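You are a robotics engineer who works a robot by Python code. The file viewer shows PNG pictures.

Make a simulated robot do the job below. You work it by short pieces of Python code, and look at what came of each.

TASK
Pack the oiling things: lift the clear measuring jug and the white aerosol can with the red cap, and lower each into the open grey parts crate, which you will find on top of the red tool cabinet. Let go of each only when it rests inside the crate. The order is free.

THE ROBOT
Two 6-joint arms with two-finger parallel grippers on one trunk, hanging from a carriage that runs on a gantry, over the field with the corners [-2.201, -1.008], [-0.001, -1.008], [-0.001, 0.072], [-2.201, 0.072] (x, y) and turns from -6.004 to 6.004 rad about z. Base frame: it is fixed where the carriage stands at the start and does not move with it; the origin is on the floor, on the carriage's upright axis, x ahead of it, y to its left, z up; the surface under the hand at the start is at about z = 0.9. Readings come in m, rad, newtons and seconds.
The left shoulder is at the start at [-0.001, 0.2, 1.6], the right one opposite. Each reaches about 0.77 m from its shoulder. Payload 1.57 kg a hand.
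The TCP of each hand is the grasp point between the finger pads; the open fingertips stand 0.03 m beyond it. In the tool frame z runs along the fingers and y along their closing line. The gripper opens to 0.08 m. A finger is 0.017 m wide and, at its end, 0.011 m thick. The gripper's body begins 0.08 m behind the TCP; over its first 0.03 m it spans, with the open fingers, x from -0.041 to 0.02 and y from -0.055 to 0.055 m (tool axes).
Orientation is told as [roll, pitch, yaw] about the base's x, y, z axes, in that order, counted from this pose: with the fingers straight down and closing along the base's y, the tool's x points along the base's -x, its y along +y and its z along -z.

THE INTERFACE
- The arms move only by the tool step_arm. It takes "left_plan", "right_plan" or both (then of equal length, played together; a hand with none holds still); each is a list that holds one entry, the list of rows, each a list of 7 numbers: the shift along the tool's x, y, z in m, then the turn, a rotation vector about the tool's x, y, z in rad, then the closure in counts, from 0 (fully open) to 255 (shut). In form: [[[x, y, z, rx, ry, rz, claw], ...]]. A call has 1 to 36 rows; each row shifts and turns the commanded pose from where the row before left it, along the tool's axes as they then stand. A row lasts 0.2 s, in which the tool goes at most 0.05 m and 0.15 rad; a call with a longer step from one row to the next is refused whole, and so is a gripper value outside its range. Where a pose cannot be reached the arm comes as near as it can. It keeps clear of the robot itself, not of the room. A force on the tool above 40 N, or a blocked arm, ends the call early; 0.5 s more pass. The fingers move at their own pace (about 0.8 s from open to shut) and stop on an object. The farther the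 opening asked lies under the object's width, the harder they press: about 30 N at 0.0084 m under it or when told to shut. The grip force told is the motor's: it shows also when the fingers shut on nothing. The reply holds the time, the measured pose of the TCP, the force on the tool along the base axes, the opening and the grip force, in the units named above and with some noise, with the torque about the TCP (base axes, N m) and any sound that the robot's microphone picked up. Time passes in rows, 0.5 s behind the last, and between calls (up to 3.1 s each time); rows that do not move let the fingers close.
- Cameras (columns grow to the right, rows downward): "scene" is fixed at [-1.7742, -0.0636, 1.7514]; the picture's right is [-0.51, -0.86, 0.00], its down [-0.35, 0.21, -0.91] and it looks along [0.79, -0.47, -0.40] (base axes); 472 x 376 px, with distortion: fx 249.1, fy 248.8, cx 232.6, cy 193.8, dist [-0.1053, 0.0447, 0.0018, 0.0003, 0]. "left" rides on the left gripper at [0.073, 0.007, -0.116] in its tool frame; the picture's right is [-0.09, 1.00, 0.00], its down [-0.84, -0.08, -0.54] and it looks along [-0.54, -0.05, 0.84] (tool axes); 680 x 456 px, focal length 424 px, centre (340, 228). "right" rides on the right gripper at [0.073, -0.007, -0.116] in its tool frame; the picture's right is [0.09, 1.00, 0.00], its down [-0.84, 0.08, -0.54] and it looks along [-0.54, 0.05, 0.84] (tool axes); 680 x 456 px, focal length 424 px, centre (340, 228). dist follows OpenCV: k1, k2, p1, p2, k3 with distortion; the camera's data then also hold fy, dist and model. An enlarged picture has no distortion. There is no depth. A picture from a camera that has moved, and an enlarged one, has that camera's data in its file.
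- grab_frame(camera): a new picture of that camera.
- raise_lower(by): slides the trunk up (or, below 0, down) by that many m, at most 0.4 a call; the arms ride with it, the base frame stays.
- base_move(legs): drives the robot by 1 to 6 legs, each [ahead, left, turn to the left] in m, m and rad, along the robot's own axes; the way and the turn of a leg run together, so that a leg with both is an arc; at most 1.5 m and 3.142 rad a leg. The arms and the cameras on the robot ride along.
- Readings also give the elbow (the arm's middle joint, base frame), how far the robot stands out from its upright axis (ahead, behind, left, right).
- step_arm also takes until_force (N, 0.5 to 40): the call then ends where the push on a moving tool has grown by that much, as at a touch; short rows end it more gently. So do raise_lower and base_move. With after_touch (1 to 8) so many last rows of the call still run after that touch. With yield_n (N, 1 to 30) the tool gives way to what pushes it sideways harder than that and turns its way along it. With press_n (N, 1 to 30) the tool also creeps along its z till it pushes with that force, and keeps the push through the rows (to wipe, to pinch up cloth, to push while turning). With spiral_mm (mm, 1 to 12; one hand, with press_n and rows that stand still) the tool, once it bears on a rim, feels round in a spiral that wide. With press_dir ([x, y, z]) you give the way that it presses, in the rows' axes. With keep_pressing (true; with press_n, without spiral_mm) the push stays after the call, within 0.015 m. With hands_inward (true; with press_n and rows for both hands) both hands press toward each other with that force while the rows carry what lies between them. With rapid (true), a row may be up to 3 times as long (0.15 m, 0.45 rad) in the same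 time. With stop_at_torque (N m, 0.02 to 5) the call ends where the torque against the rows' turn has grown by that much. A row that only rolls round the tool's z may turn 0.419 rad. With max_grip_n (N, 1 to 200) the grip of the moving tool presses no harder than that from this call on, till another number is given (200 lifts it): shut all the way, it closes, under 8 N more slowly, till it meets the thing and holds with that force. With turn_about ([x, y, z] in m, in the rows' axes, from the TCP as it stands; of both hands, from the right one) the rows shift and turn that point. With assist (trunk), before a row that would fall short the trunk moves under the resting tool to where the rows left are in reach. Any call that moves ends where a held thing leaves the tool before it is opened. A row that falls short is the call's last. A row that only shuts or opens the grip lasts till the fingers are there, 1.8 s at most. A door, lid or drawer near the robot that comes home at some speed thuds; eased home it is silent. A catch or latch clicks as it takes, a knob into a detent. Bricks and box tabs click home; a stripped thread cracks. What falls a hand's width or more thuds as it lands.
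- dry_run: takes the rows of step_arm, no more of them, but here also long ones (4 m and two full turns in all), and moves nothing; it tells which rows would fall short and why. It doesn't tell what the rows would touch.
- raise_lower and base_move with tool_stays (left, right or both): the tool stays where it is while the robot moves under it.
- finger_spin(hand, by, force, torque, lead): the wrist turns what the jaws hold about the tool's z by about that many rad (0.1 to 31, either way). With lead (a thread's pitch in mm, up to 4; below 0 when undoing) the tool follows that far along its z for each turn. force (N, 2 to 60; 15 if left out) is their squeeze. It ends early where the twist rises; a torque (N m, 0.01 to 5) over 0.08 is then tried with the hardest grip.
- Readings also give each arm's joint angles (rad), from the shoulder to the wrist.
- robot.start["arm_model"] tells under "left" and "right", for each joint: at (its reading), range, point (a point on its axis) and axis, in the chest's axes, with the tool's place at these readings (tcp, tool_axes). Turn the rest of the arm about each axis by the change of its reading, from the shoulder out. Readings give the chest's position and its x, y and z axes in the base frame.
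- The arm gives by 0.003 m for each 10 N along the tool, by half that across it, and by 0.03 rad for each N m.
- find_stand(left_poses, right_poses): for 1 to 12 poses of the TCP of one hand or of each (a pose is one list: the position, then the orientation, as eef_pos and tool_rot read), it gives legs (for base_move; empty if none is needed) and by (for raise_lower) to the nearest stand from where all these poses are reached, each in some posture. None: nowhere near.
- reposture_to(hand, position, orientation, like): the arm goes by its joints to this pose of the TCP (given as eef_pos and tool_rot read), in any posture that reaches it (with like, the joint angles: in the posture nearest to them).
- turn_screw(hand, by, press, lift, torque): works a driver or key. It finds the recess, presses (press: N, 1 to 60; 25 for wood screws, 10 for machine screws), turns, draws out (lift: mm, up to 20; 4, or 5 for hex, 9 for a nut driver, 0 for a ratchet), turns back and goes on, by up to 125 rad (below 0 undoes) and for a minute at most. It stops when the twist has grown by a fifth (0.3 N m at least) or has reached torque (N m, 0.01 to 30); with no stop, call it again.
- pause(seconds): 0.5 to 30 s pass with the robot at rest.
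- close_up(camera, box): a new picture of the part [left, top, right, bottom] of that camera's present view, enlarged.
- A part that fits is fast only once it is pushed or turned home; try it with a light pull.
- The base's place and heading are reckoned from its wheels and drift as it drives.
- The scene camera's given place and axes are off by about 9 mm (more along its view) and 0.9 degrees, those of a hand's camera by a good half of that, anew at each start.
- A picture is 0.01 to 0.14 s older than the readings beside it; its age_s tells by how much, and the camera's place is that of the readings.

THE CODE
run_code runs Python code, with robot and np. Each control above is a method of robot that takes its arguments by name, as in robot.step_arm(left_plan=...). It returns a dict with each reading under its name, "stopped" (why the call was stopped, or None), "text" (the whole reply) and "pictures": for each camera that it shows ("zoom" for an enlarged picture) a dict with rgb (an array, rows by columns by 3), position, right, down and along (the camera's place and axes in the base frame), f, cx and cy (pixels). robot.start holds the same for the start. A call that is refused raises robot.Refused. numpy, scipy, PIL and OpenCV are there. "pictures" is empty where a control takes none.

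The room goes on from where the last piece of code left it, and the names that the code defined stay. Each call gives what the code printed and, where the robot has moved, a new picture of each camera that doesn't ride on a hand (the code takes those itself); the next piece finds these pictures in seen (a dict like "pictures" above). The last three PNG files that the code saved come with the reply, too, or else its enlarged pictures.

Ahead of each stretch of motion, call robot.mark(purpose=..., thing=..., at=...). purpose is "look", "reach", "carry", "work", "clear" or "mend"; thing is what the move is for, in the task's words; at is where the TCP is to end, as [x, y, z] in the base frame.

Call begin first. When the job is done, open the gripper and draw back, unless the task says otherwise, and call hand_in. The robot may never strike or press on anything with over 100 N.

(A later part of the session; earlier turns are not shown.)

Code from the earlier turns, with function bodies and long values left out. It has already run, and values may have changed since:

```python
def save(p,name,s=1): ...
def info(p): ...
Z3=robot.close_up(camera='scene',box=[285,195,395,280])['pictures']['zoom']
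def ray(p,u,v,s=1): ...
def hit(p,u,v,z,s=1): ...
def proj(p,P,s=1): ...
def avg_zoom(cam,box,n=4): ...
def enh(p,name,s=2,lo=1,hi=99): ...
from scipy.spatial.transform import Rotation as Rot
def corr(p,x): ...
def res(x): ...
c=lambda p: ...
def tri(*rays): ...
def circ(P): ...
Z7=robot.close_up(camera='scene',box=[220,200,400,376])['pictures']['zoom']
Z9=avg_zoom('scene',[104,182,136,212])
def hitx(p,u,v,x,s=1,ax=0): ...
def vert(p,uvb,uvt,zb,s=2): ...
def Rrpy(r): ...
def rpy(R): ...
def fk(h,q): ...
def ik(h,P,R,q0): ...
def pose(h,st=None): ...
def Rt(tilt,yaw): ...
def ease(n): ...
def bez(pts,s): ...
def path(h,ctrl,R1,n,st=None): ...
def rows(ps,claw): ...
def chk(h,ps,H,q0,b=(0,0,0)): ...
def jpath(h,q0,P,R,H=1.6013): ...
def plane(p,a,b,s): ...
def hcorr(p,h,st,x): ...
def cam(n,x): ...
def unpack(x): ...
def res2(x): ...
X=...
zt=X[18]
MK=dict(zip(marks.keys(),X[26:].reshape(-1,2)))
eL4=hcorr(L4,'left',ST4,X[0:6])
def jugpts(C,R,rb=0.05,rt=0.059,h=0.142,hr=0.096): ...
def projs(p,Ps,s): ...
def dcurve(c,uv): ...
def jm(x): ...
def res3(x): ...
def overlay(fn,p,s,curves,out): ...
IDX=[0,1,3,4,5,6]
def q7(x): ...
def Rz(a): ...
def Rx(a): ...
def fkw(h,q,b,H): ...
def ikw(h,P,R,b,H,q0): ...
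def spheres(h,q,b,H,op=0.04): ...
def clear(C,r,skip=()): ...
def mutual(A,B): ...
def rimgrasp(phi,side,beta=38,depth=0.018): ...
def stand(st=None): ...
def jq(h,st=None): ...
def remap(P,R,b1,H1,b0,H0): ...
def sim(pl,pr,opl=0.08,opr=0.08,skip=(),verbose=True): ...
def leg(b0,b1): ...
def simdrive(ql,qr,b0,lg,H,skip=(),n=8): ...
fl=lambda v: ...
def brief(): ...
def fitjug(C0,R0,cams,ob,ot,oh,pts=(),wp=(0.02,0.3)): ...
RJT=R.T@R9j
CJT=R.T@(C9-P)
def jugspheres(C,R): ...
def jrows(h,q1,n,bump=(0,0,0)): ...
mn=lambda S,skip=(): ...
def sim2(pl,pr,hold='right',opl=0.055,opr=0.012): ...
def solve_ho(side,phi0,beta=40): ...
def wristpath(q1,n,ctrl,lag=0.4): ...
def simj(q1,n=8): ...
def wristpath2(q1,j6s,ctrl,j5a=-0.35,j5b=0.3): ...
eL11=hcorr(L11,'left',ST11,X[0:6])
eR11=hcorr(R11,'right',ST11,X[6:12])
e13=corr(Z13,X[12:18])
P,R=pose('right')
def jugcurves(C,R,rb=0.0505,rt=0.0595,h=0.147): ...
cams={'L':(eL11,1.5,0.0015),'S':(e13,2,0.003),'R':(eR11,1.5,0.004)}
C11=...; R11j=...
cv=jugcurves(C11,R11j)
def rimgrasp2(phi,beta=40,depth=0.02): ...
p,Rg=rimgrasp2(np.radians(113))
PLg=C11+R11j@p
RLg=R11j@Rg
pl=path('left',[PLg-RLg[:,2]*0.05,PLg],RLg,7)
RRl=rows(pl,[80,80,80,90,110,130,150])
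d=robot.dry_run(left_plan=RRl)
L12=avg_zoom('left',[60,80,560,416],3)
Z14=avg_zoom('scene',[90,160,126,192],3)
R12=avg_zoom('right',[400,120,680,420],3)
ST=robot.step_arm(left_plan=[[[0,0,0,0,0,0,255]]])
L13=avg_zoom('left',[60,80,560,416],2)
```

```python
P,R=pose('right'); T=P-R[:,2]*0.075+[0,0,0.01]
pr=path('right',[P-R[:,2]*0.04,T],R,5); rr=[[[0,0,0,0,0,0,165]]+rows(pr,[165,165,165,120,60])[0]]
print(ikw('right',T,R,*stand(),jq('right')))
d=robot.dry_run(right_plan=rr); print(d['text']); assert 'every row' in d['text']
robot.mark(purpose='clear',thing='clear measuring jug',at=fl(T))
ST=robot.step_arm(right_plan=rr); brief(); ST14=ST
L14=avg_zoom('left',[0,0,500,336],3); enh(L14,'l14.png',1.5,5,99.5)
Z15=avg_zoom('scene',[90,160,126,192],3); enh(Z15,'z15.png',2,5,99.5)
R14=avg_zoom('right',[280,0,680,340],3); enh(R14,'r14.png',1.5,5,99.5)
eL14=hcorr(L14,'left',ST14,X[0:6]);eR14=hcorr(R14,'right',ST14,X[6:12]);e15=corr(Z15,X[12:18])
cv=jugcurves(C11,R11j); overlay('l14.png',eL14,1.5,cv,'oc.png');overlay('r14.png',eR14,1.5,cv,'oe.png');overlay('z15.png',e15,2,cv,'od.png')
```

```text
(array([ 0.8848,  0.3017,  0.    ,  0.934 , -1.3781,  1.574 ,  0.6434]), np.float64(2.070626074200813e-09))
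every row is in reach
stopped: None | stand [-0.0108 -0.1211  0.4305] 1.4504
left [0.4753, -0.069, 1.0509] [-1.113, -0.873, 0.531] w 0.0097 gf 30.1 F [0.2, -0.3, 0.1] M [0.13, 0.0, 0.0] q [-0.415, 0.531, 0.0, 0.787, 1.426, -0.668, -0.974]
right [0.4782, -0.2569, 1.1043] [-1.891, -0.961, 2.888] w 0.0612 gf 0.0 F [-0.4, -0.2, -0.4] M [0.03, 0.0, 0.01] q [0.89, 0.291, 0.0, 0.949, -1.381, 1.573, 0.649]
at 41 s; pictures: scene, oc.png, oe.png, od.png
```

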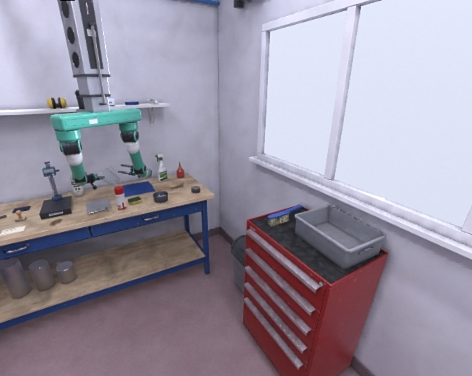

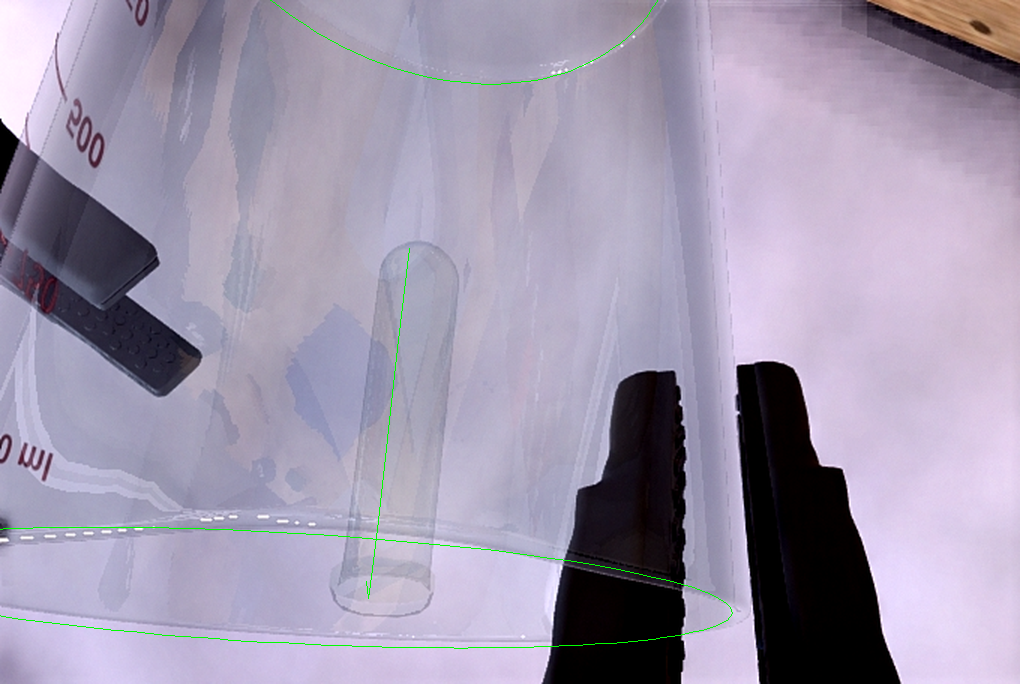

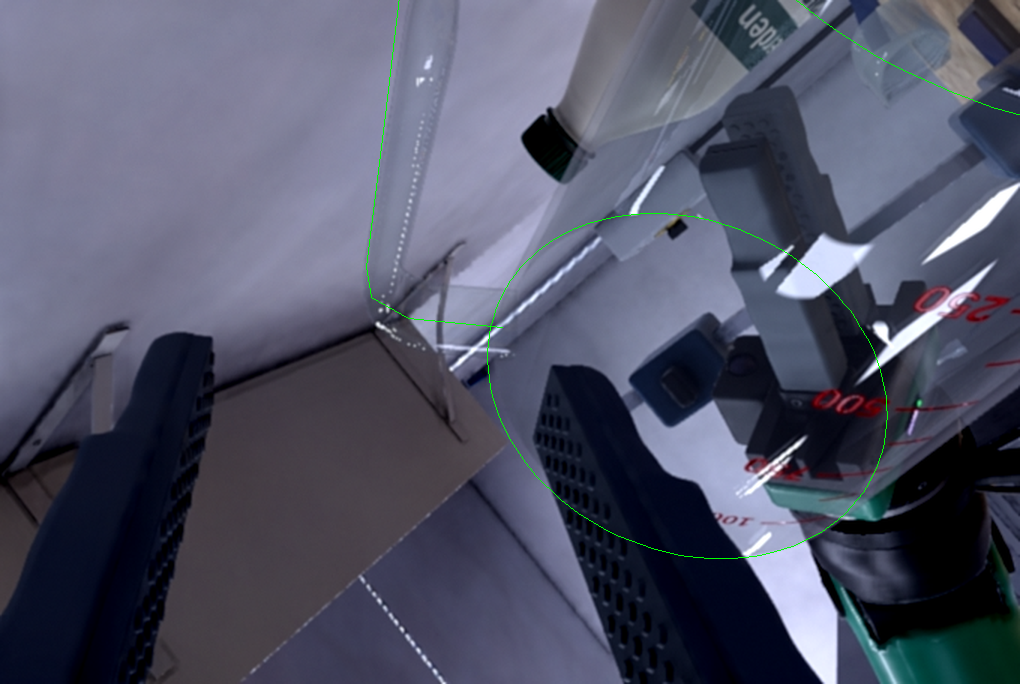

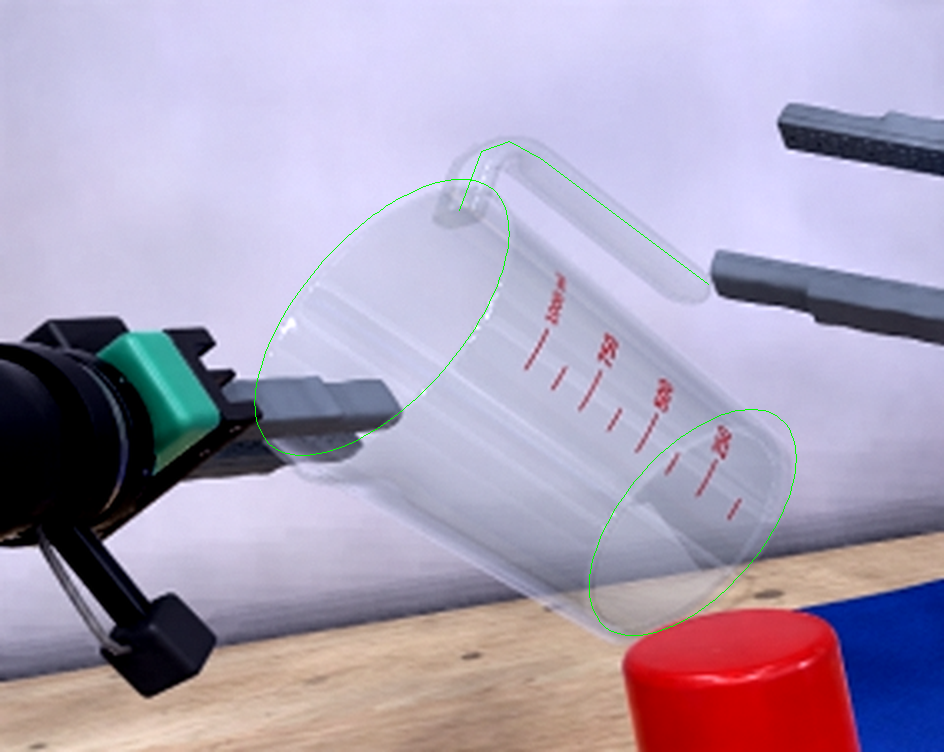

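```python
cams={'L':(eL14,1.5,0.0015),'S':(e15,2,0.004),'R':(eR14,1.5,0.004)}
C14,R14j=fitjug(C11,R11j,cams,{'L':[(330,36),(420,68),(490,78),(560,73),(630,40),(660,8)],'S':[(750,424),(792,470),(760,570),(630,640),(590,590),(630,495)]},
 {'L':[(10,540),(100,533),(560,555),(660,580),(745,612),(700,632),(520,637),(410,635),(200,625)],'S':[(290,325),(380,220),(450,187),(505,220),(500,285),(470,345),(268,425)]},
 {'L':[(415,290),(390,540)],'R':[(428,20),(392,260)],'S':[(640,248),(550,175)]},[('L',[0.095,0,0.03],(420,262)),('S',[0.095,0,0.03],(696,290))])
P,R=pose('left'); RJL=R.T@R14j; CJL=R.T@(C14-P); print(RJL,CJL)
def upright(yaw):
    # tool orientation that stands the jug upright with the fingers heading 'yaw'
    R0=Rt(40,0); a=R0@RJL[:,2]; v=np.cross(a,[0,0,1]); R1=Rot.from_rotvec(v/np.linalg.norm(v)*np.arcsin(np.linalg.norm(v))).as_matrix()@R0
    return Rz(yaw)@R1
print(rpy(upright(0)),upright(0)@CJL, upright(0)@RJL[:,0])
b,H=stand()
def rf(p,b=None,H=None):
    if b is None: b,H=stand()
    return Rz(b[2])@np.array(p,float)+[b[0],b[1],H]
TL=rf([0.53,0.0,-0.385]); RTL=upright(b[2]-0.3); print(TL)
N=11
pl=path('left',[(pose('left')[0]+TL)/2+[-0.01,0,0.015],TL],RTL,N)
TR=pose('right')[0]+[-0.03,-0.06,0.0]
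pr=[pose('right')]*(N+1)
ql_,qr_=sim2(pl,pr,hold='left',opl=0.01,opr=0.06)
print(robot.dry_run(left_plan=rows(pl,255))['text'])
```

```text
[ 0.5  0.1  0.1  0.2  0.4  0.4  0.9  0.1  1.1  0.   0.3  0.3  0.9  0.3
  0.5  0.4  0.3  0.2  0.9  1.1  1.1  1.   0.6  0.4  0.   0.5  0.7  1.2
  0.3  0.1  1.4  1.1  0.3  0.   0.3 -2.2  0.3 -0.2 -0.   0.1 -0.1 -0.
  0.1  0. ] [-0.0002  0.0013 -0.0015 -0.0012  0.0209  0.0128]
[[-0.6922 -0.3189 -0.6475]
 [-0.3681  0.9276 -0.0633]
 [ 0.6208  0.1946 -0.7595]] [ 0.0847 -0.0461  0.1008]
[-0.0831 -0.7042  0.0536] [ 0.0009 -0.0543 -0.1285] [ 0.9294 -0.3691 -0.    ]
[0.4709 0.1001 1.0654]
qr [ 0.89  0.29  0.97 -1.38  1.57  0.66] 0.0 ql [-0.41  0.53  0.78  1.43 -0.67 -0.97] 0.0 L ('scale', 0.077) R ('bench', 0.082) J ('bench', 0.047) LR 0.119 xJ 0.024
qr [ 0.89  0.29  0.97 -1.38  1.57  0.66] 0.0 ql [-0.41  0.5   0.87  1.31 -0.67 -0.85] 0.0 L ('scale', 0.082) R ('bench', 0.082) J ('bench', 0.047) LR 0.125 xJ 0.03
qr [ 0.89  0.29  0.97 -1.38  1.57  0.66] 0.0 ql [-0.4   0.47  0.99  1.13 -0.68 -0.68] 0.0 L ('scale', 0.09) R ('bench', 0.082) J ('bench', 0.046) LR 0.136 xJ 0.04
qr [ 0.89  0.29  0.97 -1.38  1.57  0.66] 0.0 ql [-0.39  0.44  1.1   0.93 -0.72 -0.49] 0.0 L ('scale', 0.101) R ('bench', 0.082) J ('bench', 0.045) LR 0.151 xJ 0.055
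qr [ 0.89  0.29  0.97 -1.38  1.57  0.66] 0.0 ql [-0.38  0.43  1.21  0.73 -0.78 -0.32] 0.0 L ('gcol', 0.1) R ('bench', 0.082) J ('bench', 0.043) LR 0.17 xJ 0.074
qr [ 0.89  0.29  0.97 -1.38  1.57  0.66] 0.0 ql [-0.37  0.42  1.28  0.56 -0.86 -0.18] 0.0 L ('gcol', 0.086) R ('bench', 0.082) J ('bench', 0.042) LR 0.192 xJ 0.097
qr [ 0.89  0.29  0.97 -1.38  1.57  0.66] 0.0 ql [-0.36  0.43  1.33  0.41 -0.93 -0.09] 0.0 L ('gcol', 0.072) R ('bench', 0.082) J ('bench', 0.037) LR 0.214 xJ 0.121
qr [ 0.89  0.29  0.97 -1.38  1.57  0.66] 0.0 ql [-0.36  0.45  1.34  0.29 -0.96 -0.03] 0.0056 L ('gcol', 0.06) R ('bench', 0.082) J ('bench', 0.032) LR 0.229 xJ 0.143
qr [ 0.89  0.29  0.97 -1.38  1.57  0.66] 0.0 ql [-0.36  0.46  1.32  0.19 -0.96  0.01] 0.0125 L ('gcol', 0.049) R ('bench', 0.082) J ('bench', 0.027) LR 0.237 xJ 0.164
qr [ 0.89  0.29  0.97 -1.38  1.57  0.66] 0.0 ql [-0.36  0.48  1.29  0.11 -0.96  0.04] 0.0174 L ('gcol', 0.039) R ('bench', 0.082) J ('bench', 0.022) LR 0.244 xJ 0.18
qr [ 0.89  0.29  0.97 -1.38  1.57  0.66] 0.0 ql [-0.36  0.5   1.26  0.05 -0.96  0.06] 0.0204 L ('gcol', 0.032) R ('bench', 0.082) J ('bench', 0.019) LR 0.25 xJ 0.191
qr [ 0.89  0.29  0.97 -1.38  1.57  0.66] 0.0 ql [-0.36  0.51  1.24  0.01 -0.96  0.08] 0.0219 L ('gcol', 0.027) R ('bench', 0.082) J ('bench', 0.017) LR 0.253 xJ 0.198
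left hand would fall short: row 7, 8, 9, 10 (row 7: joint 5 at its end (1 is at the shoulder); short by 0.01 m and 0.052 rad; the last pose is in reach with the trunk moved by 0.05 m; with assist the robot looks for a place from which the rows are in reach)
at 41 s; pictures: scene
```

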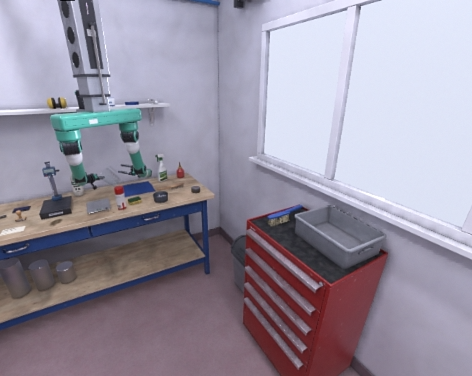

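```python
for dz in(-0.38,-0.40,-0.42,-0.44,-0.46,-0.48,-0.5,-0.52,-0.54,-0.6):
    s=''
    for d_ in(0.35,0.4,0.45,0.5,0.53,0.56,0.58,0.6,0.62,0.64):
        q,e=ik('left',np.array([d_,0.1996,dz]),Rt(40,0),[0,0.2,0,1.3,0,-0.8,0]); s+=' %5.2f/%4.2f'%(q[5],q[3]) if e<1e-3 else '     --    '
    print(dz,s)
```

```text
-0.38      --         --         --         --         --         --         --         --     -0.94/0.85 -0.77/0.53
-0.4      --         --         --         --         --         --         --     -0.95/0.96 -0.84/0.73     --    
-0.42      --         --         --         --         --         --     -0.94/1.04 -0.85/0.85 -0.70/0.56     --    
-0.44      --         --         --         --         --     -0.93/1.11 -0.85/0.94 -0.74/0.71     --         --    
-0.46      --         --         --         --     -0.92/1.22 -0.83/1.00 -0.74/0.81 -0.58/0.48     --         --    
-0.48      --         --         --     -0.90/1.30 -0.83/1.12 -0.72/0.87 -0.61/0.62     --         --         --    
-0.5  -0.91/1.82 -0.91/1.66 -0.88/1.46 -0.81/1.20 -0.73/0.99 -0.60/0.70     --         --         --         --    
-0.52  -0.83/1.73 -0.83/1.56 -0.79/1.36 -0.71/1.08 -0.61/0.84 -0.37/0.34     --         --         --         --    
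-0.54  -0.74/1.63 -0.74/1.46 -0.70/1.24 -0.60/0.93 -0.47/0.63     --         --         --         --         --    
-0.6  -0.47/1.27 -0.44/1.07 -0.35/0.75     --         --         --         --         --         --         --
at 41 s; pictures: none, as the robot has not moved
```

```python
CAN=np.array([0.104,-0.173,1.012]); H2=1.633
th=stand()[0][2]; B2=tuple(CAN[:2]-(Rz(th)@[0.40,-0.15,0])[:2])+(th,); print(B2)
def jugL(P,R): return jugspheres(P+R@CJL,R@RJL)
ql,qr=jq('left'),jq('right'); b0,H0=stand()
for s in np.linspace(0,1,5):
    bb=np.array(b0)+(np.array(B2)-b0)*s
    A=spheres('left',ql,bb,H2,0.01);B=spheres('right',qr,bb,H2,0.06);J=jugL(*fkw('left',ql,bb,H2)[:2]); print(bb.round(3),mn(A),mn(B),mn(J))
TLr=[0.606,0.115,-0.402]
def check_after(b,H):
    TL=rf(TLr,b,H); RTL=upright(b[2]-0.16); P0,R0,_=fkw('left',ql,b,H); st={'left_eef_pos':P0,'left_tool_rot':rpy(R0)}
    pl=path('left',[(P0+TL)/2+Rz(b[2])@[0.03,-0.01,0.0],TL],RTL,12,st); q=ql.copy(); B=spheres('right',qr,b,H,0.06)
    for P,R in pl:
        q,e=ikw('left',P,R,b,H,q);A=spheres('left',q,b,H,0.01);J=jugL(P,R);print(P.round(3),q[IDX].round(2),round(e,4),mn(A),mn(J),round(mutual(J,B),3))
    RC2=Rt(40,b[2]+0.12); PRE=CAN-RC2[:,2]*0.13
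    q1,e=ikw('right',PRE,RC2,b,H,[-0.1,-0.2,0,1.7,0,-0.8,0]); print(q1,e,ikw('right',CAN,RC2,b,H,q1))
    for s in np.linspace(0,1,9):
        qq=qr+(q1-qr)*s;B=spheres('right',qq,b,H,0.08);print(fkw('right',qq,b,H)[0].round(3),mn(B),round(mutual(B,A),3),round(mutual(B,J),3))
check_after(B2,H2)
```

```text
(np.float64(-0.32210291376226186), np.float64(-0.20359913206792815), np.float64(0.4304592090825215))
[-0.011 -0.121  0.43 ] ('gcol', 0.113) ('wall', 0.162) ('wall', 0.124)
[-0.089 -0.142  0.43 ] ('gcol', 0.173) ('spray', 0.215) ('wall', 0.202)
[-0.166 -0.162  0.43 ] ('can', 0.136) ('can', 0.243) ('can', 0.165)
[-0.244 -0.183  0.43 ] ('can', 0.113) ('bowl', 0.221) ('can', 0.11)
[-0.322 -0.204  0.43 ] ('can', 0.12) ('can', 0.211) ('can', 0.077)
[ 0.164 -0.151  1.234] [-0.42  0.53  0.79  1.43 -0.67 -0.97] 0.0 ('can', 0.12) ('can', 0.077) 0.022
[ 0.167 -0.14   1.234] [-0.4   0.53  0.82  1.35 -0.67 -0.9 ] 0.0 ('can', 0.126) ('can', 0.071) 0.033
[ 0.171 -0.122  1.234] [-0.38  0.52  0.87  1.23 -0.67 -0.79] 0.0 ('can', 0.135) ('can', 0.064) 0.051
[ 0.176 -0.098  1.233] [-0.34  0.52  0.92  1.08 -0.69 -0.66] 0.0 ('can', 0.148) ('can', 0.057) 0.076
[ 0.181 -0.068  1.233] [-0.31  0.53  0.96  0.92 -0.71 -0.53] 0.0 ('can', 0.165) ('can', 0.054) 0.108
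[ 0.185 -0.035  1.233] [-0.27  0.55  0.98  0.76 -0.75 -0.41] 0.0 ('can', 0.183) ('can', 0.06) 0.143
[0.188 0.    1.232] [-0.24  0.58  0.99  0.61 -0.79 -0.31] 0.0 ('can', 0.203) ('can', 0.075) 0.182
[0.189 0.036 1.232] [-0.2   0.61  0.98  0.48 -0.82 -0.24] 0.0 ('can', 0.227) ('can', 0.095) 0.219
[0.189 0.07  1.232] [-0.17  0.64  0.96  0.37 -0.85 -0.18] 0.0 ('gcol', 0.205) ('can', 0.123) 0.254
[0.187 0.1   1.232] [-0.15  0.68  0.92  0.28 -0.87 -0.14] 0.0 ('gcol', 0.188) ('can', 0.151) 0.283
[0.185 0.124 1.231] [-0.13  0.71  0.88  0.2  -0.87 -0.1 ] 0.0 ('gcol', 0.176) ('gbase', 0.147) 0.307
[0.182 0.143 1.231] [-0.12  0.74  0.85  0.14 -0.87 -0.08] 0.0 ('gcol', 0.169) ('gbase', 0.139) 0.325
[0.181 0.154 1.231] [-0.11  0.75  0.82  0.11 -0.87 -0.07] 0.0 ('gcol', 0.166) ('gcol', 0.132) 0.337
[-0.1278 -0.2994  0.      1.7999 -0.0071 -0.8025  0.0108] 2.035547583884349e-12 (array([-0.1253,  0.1475,  0.    ,  0.859 , -0.0114, -0.3085,  0.0149]), np.float64(2.759683418769219e-11))
[ 0.167 -0.339  1.285] ('can', 0.203) 0.313 0.332
[ 0.203 -0.324  1.297] ('can', 0.214) 0.306 0.312
[ 0.225 -0.317  1.303] ('can', 0.208) 0.299 0.305
[ 0.235 -0.314  1.296] ('can', 0.196) 0.294 0.303
[ 0.231 -0.308  1.273] ('can', 0.167) 0.291 0.295
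[ 0.212 -0.294  1.236] ('can', 0.138) 0.289 0.28
[ 0.174 -0.272  1.191] ('can', 0.106) 0.289 0.26
[ 0.115 -0.244  1.146] ('can', 0.044) 0.291 0.244
[ 0.033 -0.217  1.112] ('can', 0.044) 0.285 0.262
at 41 s; pictures: none, as the robot has not moved
```

```python
def held(): return ST['stopped'] is None and ST['left_grip_width']>0.006
robot.mark(purpose='carry',thing='clear measuring jug',at=fl(pose('left')[0]+[0,0,H2-stand()[1]]))
ST=robot.raise_lower(by=float(min(H2-stand()[1],ST['trunk travel left (down, up)'][1]))); brief()
if held():
    robot.mark(purpose='carry',thing='clear measuring jug',at=[0.164,-0.151,1.234])
    ST=robot.base_move(legs=[leg(stand()[0],B2)]); brief()
if held():
    b,H=stand(); TL=rf(TLr); RTL=upright(b[2]-0.16)
    pl=path('left',[(pose('left')[0]+TL)/2+Rz(b[2])@[0.03,-0.01,0.0],TL],RTL,12); rr=rows(pl,255)
    d=robot.dry_run(left_plan=rr); print(d['text'])
    if 'every row' in d['text']:
        robot.mark(purpose='carry',thing='clear measuring jug',at=fl(TL))
        ST=robot.step_arm(left_plan=rr); brief()
print(ST['trunk travel left (down, up)'])
L15=robot.grab_frame(camera='left')['pictures']['left']; save(L15,'l15.png',1.5)
Z16=robot.close_up(camera='scene',box=[40,120,180,230])['pictures']['zoom']; save(Z16,'z16.png',2)
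```

```text
stopped: None | stand [-0.0107 -0.121   0.4305] 1.6311
left [0.4772, -0.0696, 1.2337] [-1.113, -0.873, 0.531] w 0.0098 gf 30.2 F [-0.8, 0.0, -1.4] M [0.15, 0.03, -0.02] q [-0.415, 0.529, 0.0, 0.794, 1.419, -0.67, -0.963]
right [0.4788, -0.258, 1.2854] [-1.892, -0.962, 2.889] w 0.0612 gf 0.0 F [-0.4, -0.1, 0.3] M [0.01, -0.03, 0.01] q [0.892, 0.291, 0.0, 0.955, -1.381, 1.574, 0.654]
stopped: None | stand [-0.3315 -0.2079  0.4305] 1.6319
left [0.155, -0.1571, 1.234] [-1.113, -0.873, 0.531] w 0.0098 gf 29.7 F [0.1, 0.3, -1.2] M [0.15, 0.01, 0.01] q [-0.417, 0.529, 0.0, 0.799, 1.414, -0.67, -0.958]
right [0.1587, -0.3457, 1.2864] [-1.892, -0.962, 2.889] w 0.0612 gf 0.1 F [0.9, -0.3, -1.0] M [0.03, 0.05, -0.01] q [0.892, 0.29, 0.0, 0.958, -1.379, 1.573, 0.656]
every row is in reach
stopped: None | stand [-0.332  -0.2081  0.4305] 1.6319
left [0.171, 0.1491, 1.2302] [-0.087, -0.703, 0.327] w 0.0098 gf 30.6 F [0.0, -0.2, -0.5] M [0.1, 0.01, 0.02] q [-0.106, 0.749, 0.0, 0.826, 0.112, -0.873, -0.07]
right [0.1586, -0.3445, 1.2851] [-1.892, -0.962, 2.889] w 0.0612 gf 0.0 F [-0.2, -0.1, -0.2] M [0.0, -0.01, -0.02] q [0.892, 0.29, 0.0, 0.958, -1.379, 1.573, 0.656]
[-0.631, 0.005]
at 49 s; pictures: scene, l15.png, z16.png
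```

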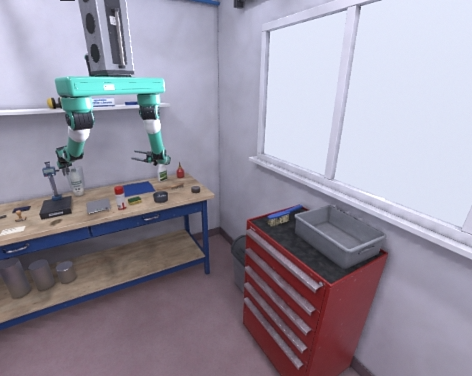

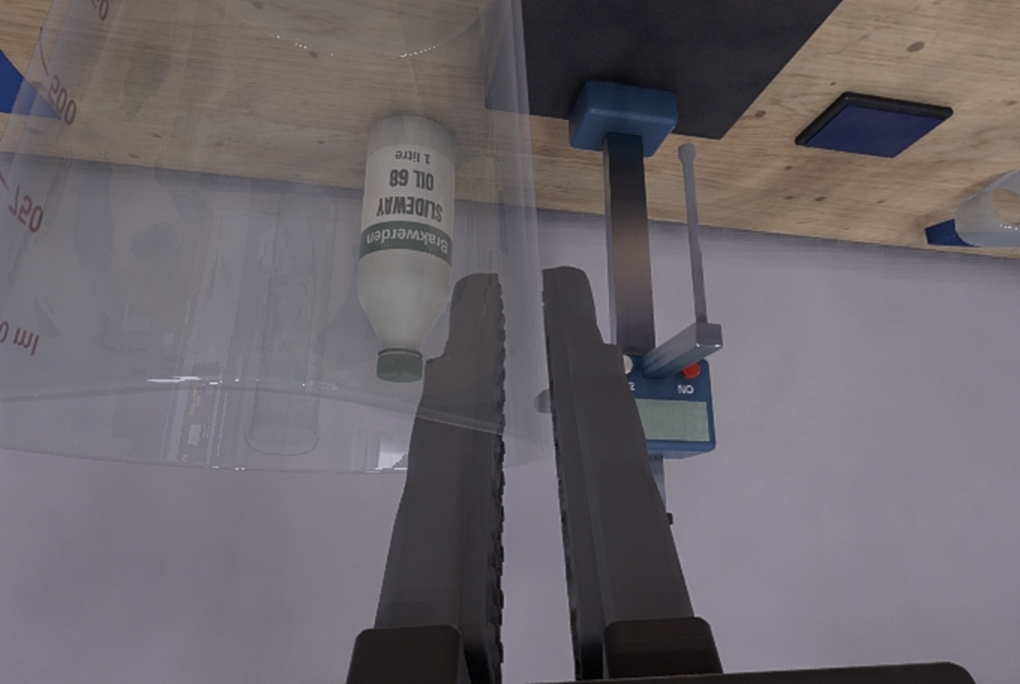

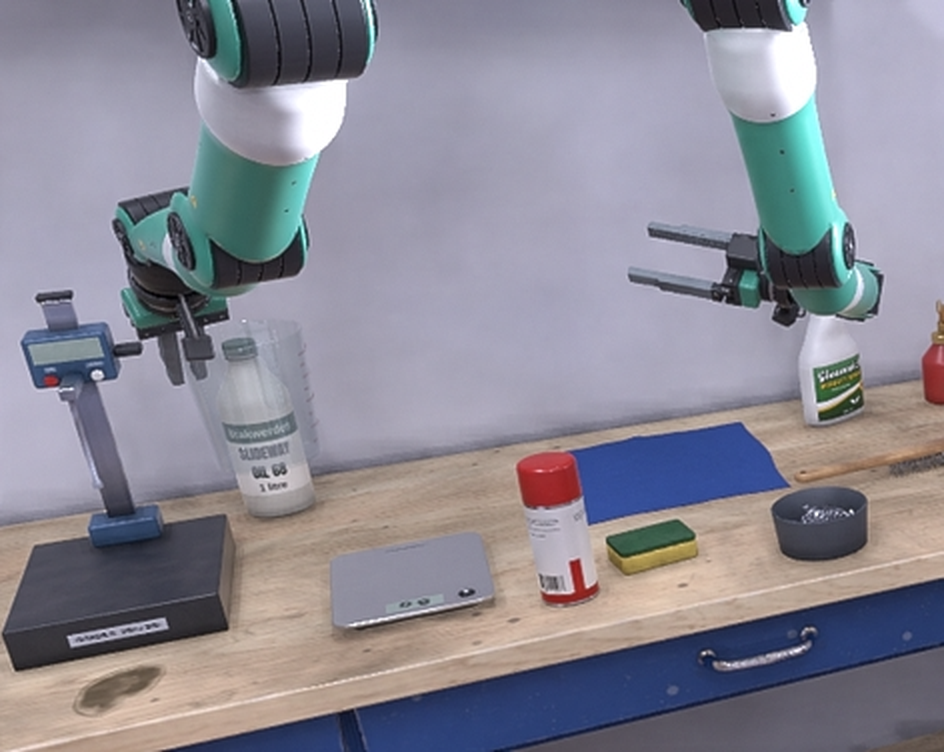

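```python
b,H=stand(); qr=jq('right')
RC2=Rt(40,b[2]+0.12); PRE=CAN-RC2[:,2]*0.15
q1,e=ikw('right',PRE,RC2,b,H,[-0.1,-0.2,0,1.7,0,-0.8,0]); print(q1,e,ikw('right',CAN,RC2,b,H,q1))
cl=[]
for s in np.linspace(0,1,41):
    qq=qr+(q1-qr)*s;B=spheres('right',qq,b,H,0.062);cl.append(mn(B)[1])
print(np.round(cl,3))
assert min(cl)>0.035 and e<1e-3
robot.mark(purpose='reach',thing='white aerosol can with the red cap',at=fl(PRE))
try:
    ST=robot.reposture_to(hand='right',position=fl(PRE),orientation=fl(rpy(RC2)),like=fl(q1)); brief()
except robot.Refused as e: print('refused',e)
ST16=ST
R16=robot.grab_frame(camera='right')['pictures']['right']; save(R16,'r16.png',1.5)
Z17=robot.close_up(camera='scene',box=[90,160,150,215])['pictures']['zoom']; save(Z17,'z17.png',2)
```

```text
[-0.1202 -0.3157  0.      1.8823 -0.0002 -0.8685  0.0002] 3.457064049584368e-10 (array([-0.1201,  0.1922,  0.    ,  0.7995, -0.0005, -0.2937,  0.0004]), np.float64(1.8215323669309097e-09))
[0.212 0.214 0.216 0.218 0.219 0.221 0.222 0.221 0.219 0.217 0.215 0.213
 0.211 0.209 0.207 0.205 0.2   0.195 0.189 0.184 0.178 0.172 0.167 0.161
 0.156 0.151 0.147 0.143 0.141 0.135 0.122 0.107 0.093 0.08  0.068 0.058
 0.05  0.043 0.041 0.045 0.057]
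stopped: None | stand [-0.332  -0.2081  0.4305] 1.6319
left [0.171, 0.1488, 1.2297] [-0.088, -0.705, 0.327] w 0.0098 gf 29.6 F [0.2, -0.3, -0.9] M [0.04, 0.03, -0.04] q [-0.106, 0.747, 0.0, 0.824, 0.112, -0.869, -0.07]
right [0.0232, -0.2232, 1.1265] [-0.001, -0.697, 0.549] w 0.0612 gf 0.0 F [-0.4, 0.2, 0.2] M [0.01, -0.03, 0.02] q [-0.124, -0.316, 0.0, 1.885, -0.005, -0.871, 0.007]
at 53 s; pictures: scene, r16.png, z17.png
```

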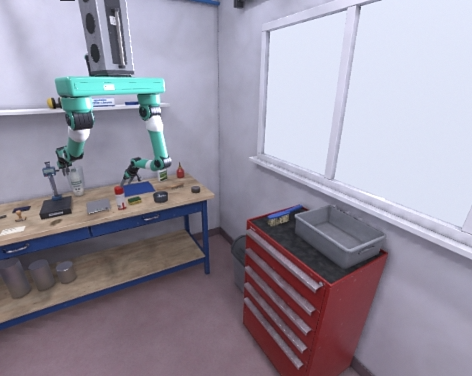

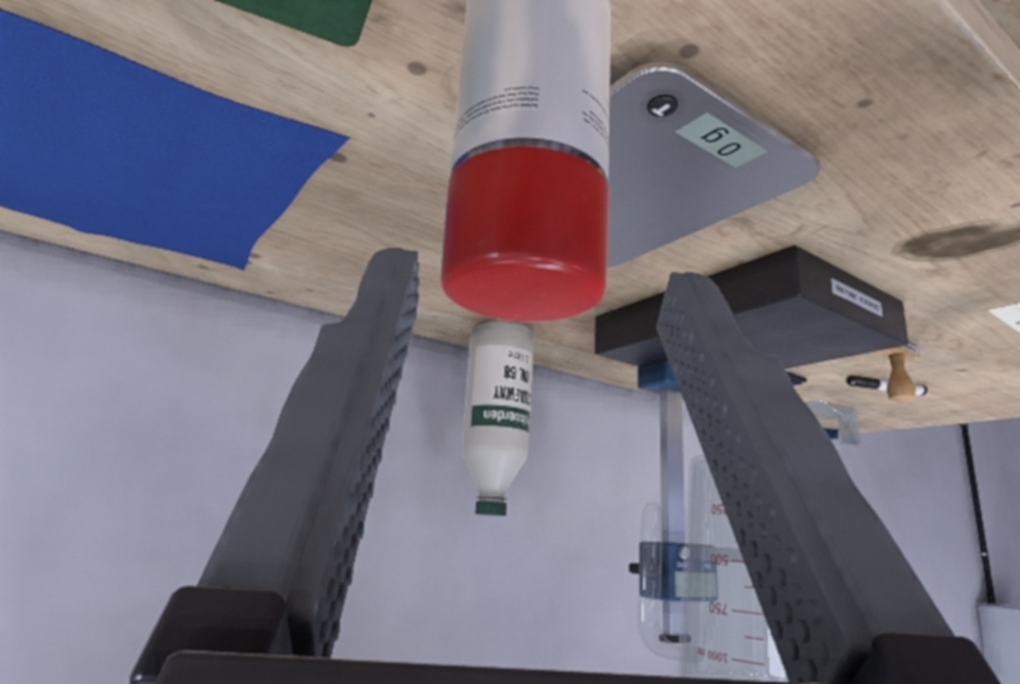

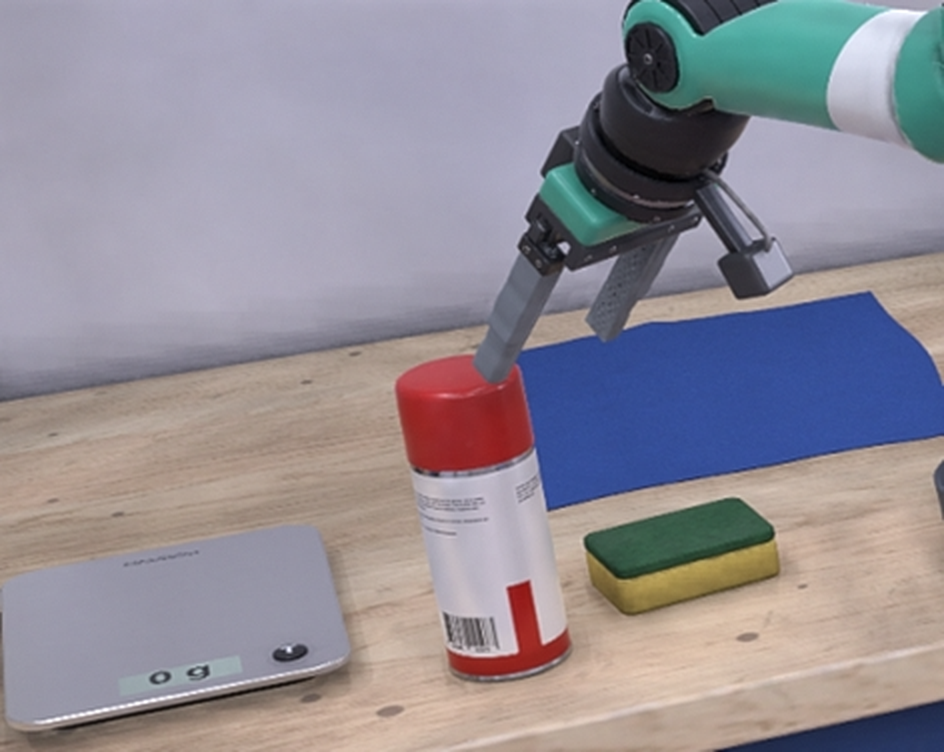

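```python
eR16=hcorr(R16,'right',ST16,X[6:12]); e17=corr(Z17,X[12:18])
def bis(p,a,b,s):
    o,d1=ray(p,*a,s);_,d2=ray(p,*b,s); a1=np.arctan2(d1[1],d1[0]);a2=np.arctan2(d2[1],d2[0]); return o[:2],(a1+a2)/2,abs(a1-a2)/2
o1,a1,h1=bis(eR16,(443,250),(608,250),1.5); o1b,a1b,h1b=bis(eR16,(465,30),(610,30),1.5); o2,a2,h2=bis(corr(Z9,X[12:18]),(362,400),(598,380),2)
o3,a3,h3=bis(eL4,(458,250),(620,250),1.5)
def isect(o1,a1,o2,a2):
    t=np.linalg.solve(np.c_[[np.cos(a1),np.sin(a1)],[-np.cos(a2),-np.sin(a2)]],o2-o1); return o1+t[0]*np.array([np.cos(a1),np.sin(a1)]),t
for a,h in((a1,h1),(a1b,h1b)):
    c_,t=isect(o1,a,o2,a2); print(c_,'r',t[0]*np.sin(h),t[1]*np.sin(h2),'by size',o1+0.0326/np.sin(h)*np.array([np.cos(a),np.sin(a)]))
print(isect(o1,a1,o3,a3))
print(circ([hit(eR16,*uv,1.029,1.5) for uv in[(453,168),(480,150),(530,144),(580,156),(607,180)]]))
print('cloth corner',hit(eR16,244,269,zt,1.5),MK['cl'],'knot C',hit(eR16,338,158,zt,1.5))
P,R=pose('right'); print(proj(eR16,P+R@[0.008,0.0313,0.03],1.5),proj(eR16,P+R@[0.008,-0.0313,0.03],1.5))
```

```text
[ 0.1019 -0.1726] r 0.031758873327970484 0.03249833629815682 by size [ 0.1067 -0.1692]
[ 0.1029 -0.1727] r 0.031614903066762984 0.03251645934227529 by size [ 0.1087 -0.1687]
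(array([ 0.1036, -0.1714]), array([0.2278, 0.2339]))
(array([ 0.107 , -0.1698]), np.float64(0.033154620480648725), np.float64(7.547606277628112e-05))
cloth corner [ 0.6141 -0.1855  0.9021] [ 0.6116 -0.1844] knot C [ 0.3371 -0.1834  0.9021]
[660.1025 266.9439] [411.3519 245.5832]
at 53 s; pictures: none, as the robot has not moved
```

```python
CAN=np.array([0.1045,-0.1728,1.010])
pr=path('right',[CAN-RC2[:,2]*0.07,CAN],RC2,9); rr=rows(pr,0)
d=robot.dry_run(right_plan=rr); print(d['text']); assert 'every row' in d['text']
robot.mark(purpose='reach',thing='white aerosol can with the red cap',at=fl(CAN))
ST=robot.step_arm(right_plan=rr); brief()
R17=robot.grab_frame(camera='right')['pictures']['right']; save(R17,'r17.png',1.5)
Z18=robot.close_up(camera='scene',box=[100,170,145,213])['pictures']['zoom']; save(Z18,'z18.png',2)
```

```text
every row is in reach
stopped: None | stand [-0.3309 -0.2082  0.4305] 1.6318
left [0.171, 0.1488, 1.2297] [-0.088, -0.705, 0.327] w 0.0098 gf 30.0 F [-0.3, 0.1, -1.8] M [0.07, 0.07, -0.03] q [-0.106, 0.747, 0.0, 0.824, 0.112, -0.869, -0.07]
right [0.1045, -0.1723, 1.0115] [0.001, -0.701, 0.548] w 0.08 gf 0.0 F [-0.9, 0.8, 0.4] M [0.0, -0.04, -0.01] q [-0.124, 0.201, 0.0, 0.775, -0.012, -0.278, 0.017]
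at 56 s; pictures: scene, r17.png, z18.png
```

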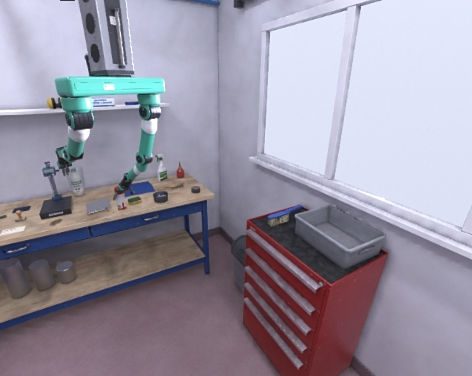

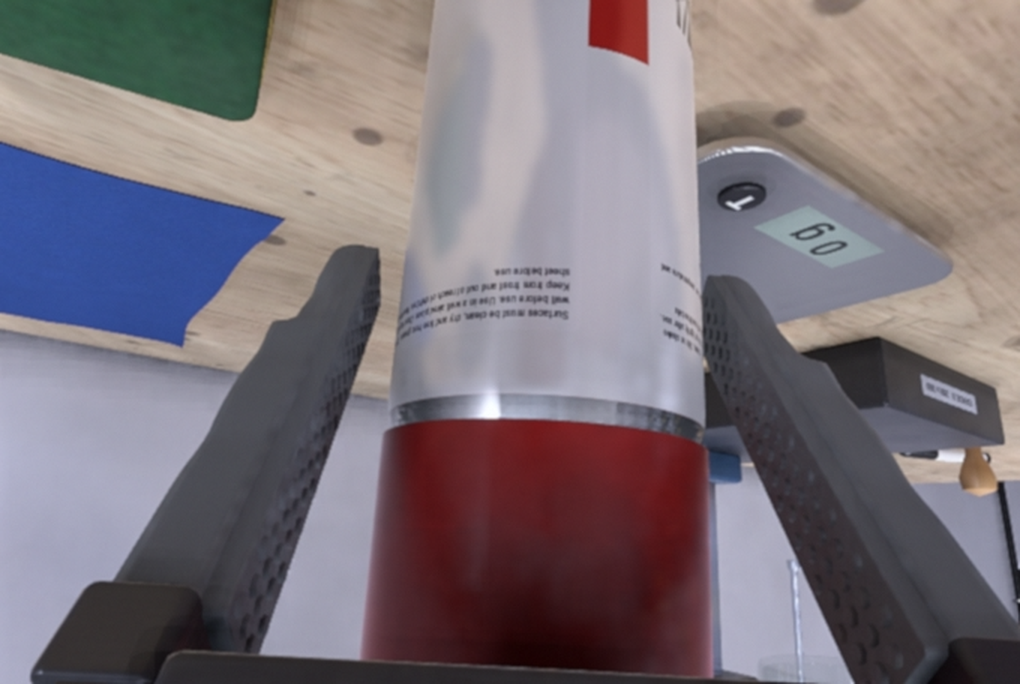

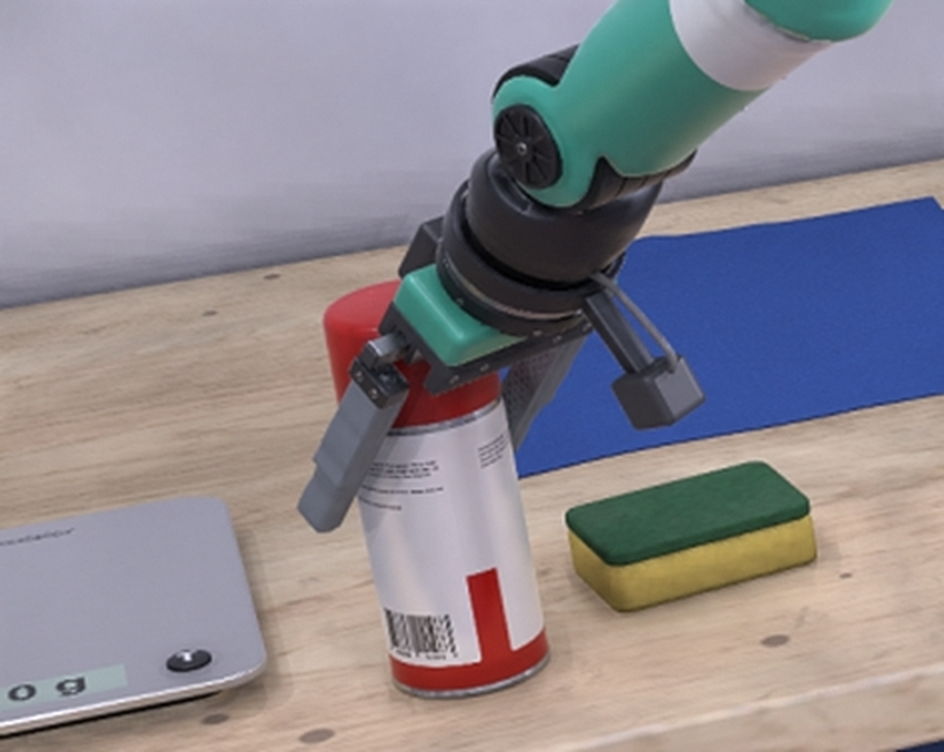

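```python
robot.mark(purpose='reach',thing='white aerosol can with the red cap',at=fl(CAN))
ST=robot.step_arm(right_plan=[[[0,0.001,0,0,0,0,70],[0,0,0,0,0,0,255]]]); brief()
assert held() and 0.055<ST['right_grip_width']<0.07
PCg,RCg=pose('right'); b,H=stand()
TR=rf([0.594,-0.125,-0.418]); RTR=Rz(0.0)@RCg
pr=path('right',[PCg+[0,0,0.11],rf([0.52,-0.135,-0.475]),TR],RTR,12)
sim(None,pr,0.01,0.065,skip=('can',))
rr=rows(pr,255); d=robot.dry_run(right_plan=rr); print(d['text'])
if 'every row' in d['text']:
    robot.mark(purpose='carry',thing='white aerosol can with the red cap',at=fl(TR))
    ST=robot.step_arm(right_plan=rr); brief()
R18=robot.grab_frame(camera='right')['pictures']['right']; save(R18,'r18.png',1.5)
Z19=robot.close_up(camera='scene',box=[40,120,180,230])['pictures']['zoom']; save(Z19,'z19.png',2)
```

```text
stopped: None | stand [-0.3308 -0.2082  0.4305] 1.6318
left [0.1711, 0.1488, 1.2297] [-0.088, -0.705, 0.327] w 0.0098 gf 30.2 F [0.5, 0.3, -1.5] M [0.06, 0.02, -0.03] q [-0.106, 0.747, 0.0, 0.824, 0.112, -0.869, -0.07]
right [0.104, -0.1723, 1.0116] [0.0, -0.701, 0.558] w 0.0656 gf 29.2 F [1.0, -1.2, -0.2] M [0.03, 0.01, 0.02] q [-0.12, 0.199, 0.0, 0.78, 0.014, -0.279, -0.017]
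0 L [-0.11  0.75  0.82  0.11 -0.87 -0.07] 0 gcol 0.176 R [-0.12  0.19  0.8   0.01 -0.29 -0.02] 0.0 sponge 0.063 mut 0.278
1 L [-0.11  0.75  0.82  0.11 -0.87 -0.07] 0 gcol 0.176 R [-0.12  0.15  0.91  0.01 -0.36 -0.02] 0.0 sponge 0.072 mut 0.273
2 L [-0.11  0.75  0.82  0.11 -0.87 -0.07] 0 gcol 0.176 R [-0.12  0.11  1.05  0.01 -0.46 -0.01] 0.0 sponge 0.087 mut 0.264
3 L [-0.11  0.75  0.82  0.11 -0.87 -0.07] 0 gcol 0.176 R [-0.12  0.09  1.19  0.01 -0.58 -0.01] 0.0 sponge 0.108 mut 0.251
4 L [-0.11  0.75  0.82  0.11 -0.87 -0.07] 0 gcol 0.176 R [-0.12  0.1   1.29  0.01 -0.69 -0.01] 0.0 sponge 0.132 mut 0.237
5 L [-0.11  0.75  0.82  0.11 -0.87 -0.07] 0 gcol 0.176 R [-0.12  0.15  1.33  0.01 -0.78 -0.01] 0.0 sponge 0.157 mut 0.222
6 L [-0.11  0.75  0.82  0.11 -0.87 -0.07] 0 gcol 0.176 R [-0.12  0.22  1.33  0.   -0.85 -0.01] 0.0 sponge 0.182 mut 0.206
7 L [-0.11  0.75  0.82  0.11 -0.87 -0.07] 0 gcol 0.176 R [-0.12  0.31  1.28  0.   -0.89 -0.01] 0.0 sponge 0.205 mut 0.185
8 L [-0.11  0.75  0.82  0.11 -0.87 -0.07] 0 gcol 0.176 R [-0.12  0.41  1.2   0.   -0.9  -0.01] 0.0 scale 0.226 mut 0.167
9 L [-0.11  0.75  0.82  0.11 -0.87 -0.07] 0 gcol 0.176 R [-0.12  0.5   1.1   0.   -0.9  -0.01] 0.0 scale 0.241 mut 0.154
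10 L [-0.11  0.75  0.82  0.11 -0.87 -0.07] 0 gcol 0.176 R [-0.12  0.58  1.01  0.   -0.89 -0.  ] 0.0 scale 0.254 mut 0.145
11 L [-0.11  0.75  0.82  0.11 -0.87 -0.07] 0 gcol 0.176 R [-0.12  0.65  0.93  0.   -0.88 -0.  ] 0.0 scale 0.264 mut 0.141
12 L [-0.11  0.75  0.82  0.11 -0.87 -0.07] 0 gcol 0.176 R [-0.12  0.69  0.88  0.   -0.87 -0.  ] 0.0 gcol 0.261 mut 0.138
every row is in reach
stopped: None | stand [-0.3309 -0.2082  0.4305] 1.6318
left [0.1695, 0.1494, 1.2288] [-0.088, -0.705, 0.327] w 0.0098 gf 29.8 F [0.2, 0.7, -0.3] M [0.07, -0.01, 0.01] q [-0.106, 0.747, 0.0, 0.824, 0.112, -0.869, -0.07]
right [0.2609, -0.0742, 1.2132] [0.0, -0.701, 0.558] w 0.0656 gf 29.9 F [0.0, 0.0, -2.2] M [0.02, 0.01, -0.01] q [-0.124, 0.691, 0.0, 0.878, 0.002, -0.869, -0.003]
at 59 s; pictures: scene, r18.png, z19.png
```

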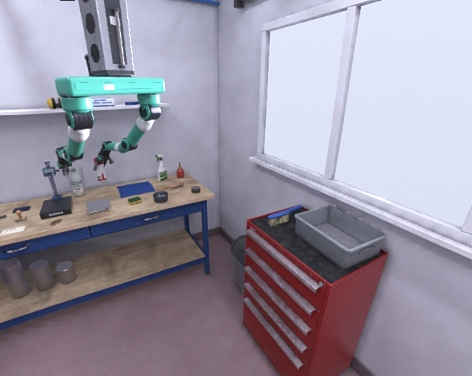

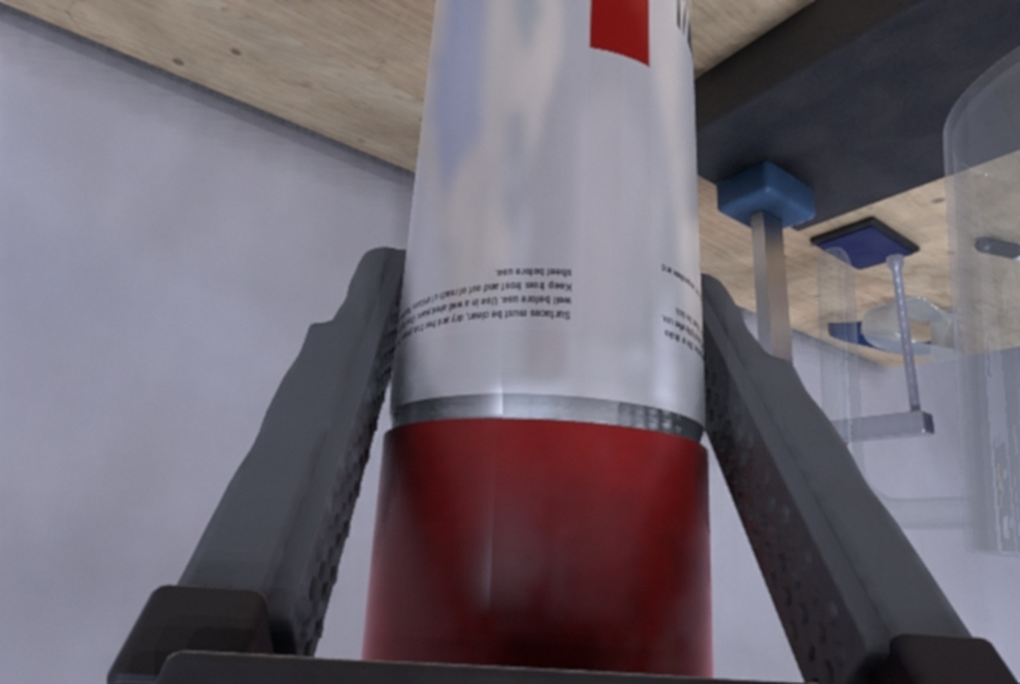

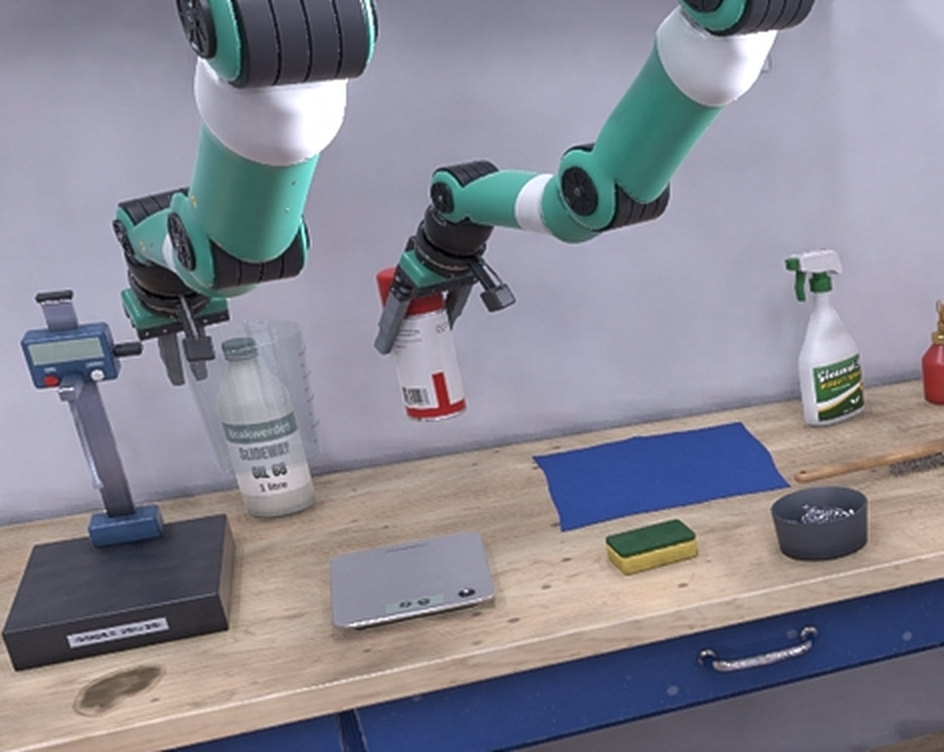

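```python
e3=corr(Z3,X[12:18]); e7=corr(Z7,X[12:18])
print(vert(e7,(184,512),(199,80),0),vert(e7,(641,703),(791,222),0))
B3=(-1.001,-0.285,-1.635); b0,H0=stand(); LG=leg(b0,B3); print(LG)
ql,qr=jq('left'),jq('right')
for s in np.linspace(0,1,11):
    th=LG[2]*s; d=Rz(b0[2]+th/2)[:2,:2]@np.array(LG[:2])*s*np.sinc(th/2/np.pi); b=(b0[0]+d[0],b0[1]+d[1],b0[2]+th)
    Pl,Rl,_=fkw('left',ql,b,H0); J=jugL(Pl,Rl)
    print(np.round(b,3),'L',Pl.round(3),'R',fkw('right',qr,b,H0)[0].round(3),mn(J,('can',)),'jug ymin',J[0][:,1].min().round(3))
```

```text
(array([-0.6153, -0.8434,  0.9706]), [0.0005, 0.0005]) (array([-1.2866, -1.3081,  0.9645]), [0.0028, 0.0028])
[-0.6117819076988733, -0.532670819984943, -2.0654592090825217]
[-0.331 -0.208  0.43 ] L [0.171 0.15  1.228] R [ 0.261 -0.074  1.214] ('gbase', 0.134) jug ymin 0.041
[-0.372 -0.278  0.224] L [ 0.193 -0.031  1.228] R [ 0.236 -0.268  1.214] ('scale', 0.166) jug ymin -0.141
[-0.426 -0.338  0.017] L [ 0.177 -0.212  1.228] R [ 0.17  -0.453  1.214] ('sponge', 0.149) jug ymin -0.323
[-0.491 -0.386 -0.189] L [ 0.125 -0.386  1.228] R [ 0.069 -0.621  1.214] ('bowl', 0.129) jug ymin -0.502
[-0.565 -0.419 -0.396] L [ 0.038 -0.546  1.228] R [-0.065 -0.764  1.214] ('bowl', 0.152) jug ymin -0.671
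[-0.644 -0.437 -0.602] L [-0.08  -0.684  1.228] R [-0.225 -0.877  1.214] ('bench', 0.18) jug ymin -0.813
[-0.725 -0.438 -0.809] L [-0.223 -0.796  1.228] R [-0.405 -0.954  1.214] ('bench', 0.18) jug ymin -0.922
[-0.805 -0.422 -1.015] L [-0.387 -0.875  1.228] R [-0.598 -0.993  1.214] ('bench', 0.18) jug ymin -0.994
[-0.879 -0.39  -1.222] L [-0.563 -0.919  1.228] R [-0.794 -0.991  1.214] ('bench', 0.18) jug ymin -1.026
[-0.945 -0.344 -1.428] L [-0.745 -0.927  1.228] R [-0.985 -0.95   1.214] ('bench', 0.18) jug ymin -1.016
[-1.001 -0.285 -1.635] L [-0.924 -0.896  1.228] R [-1.164 -0.87   1.214] ('bench', 0.18) jug ymin -0.965
at 59 s; pictures: none, as the robot has not moved
```

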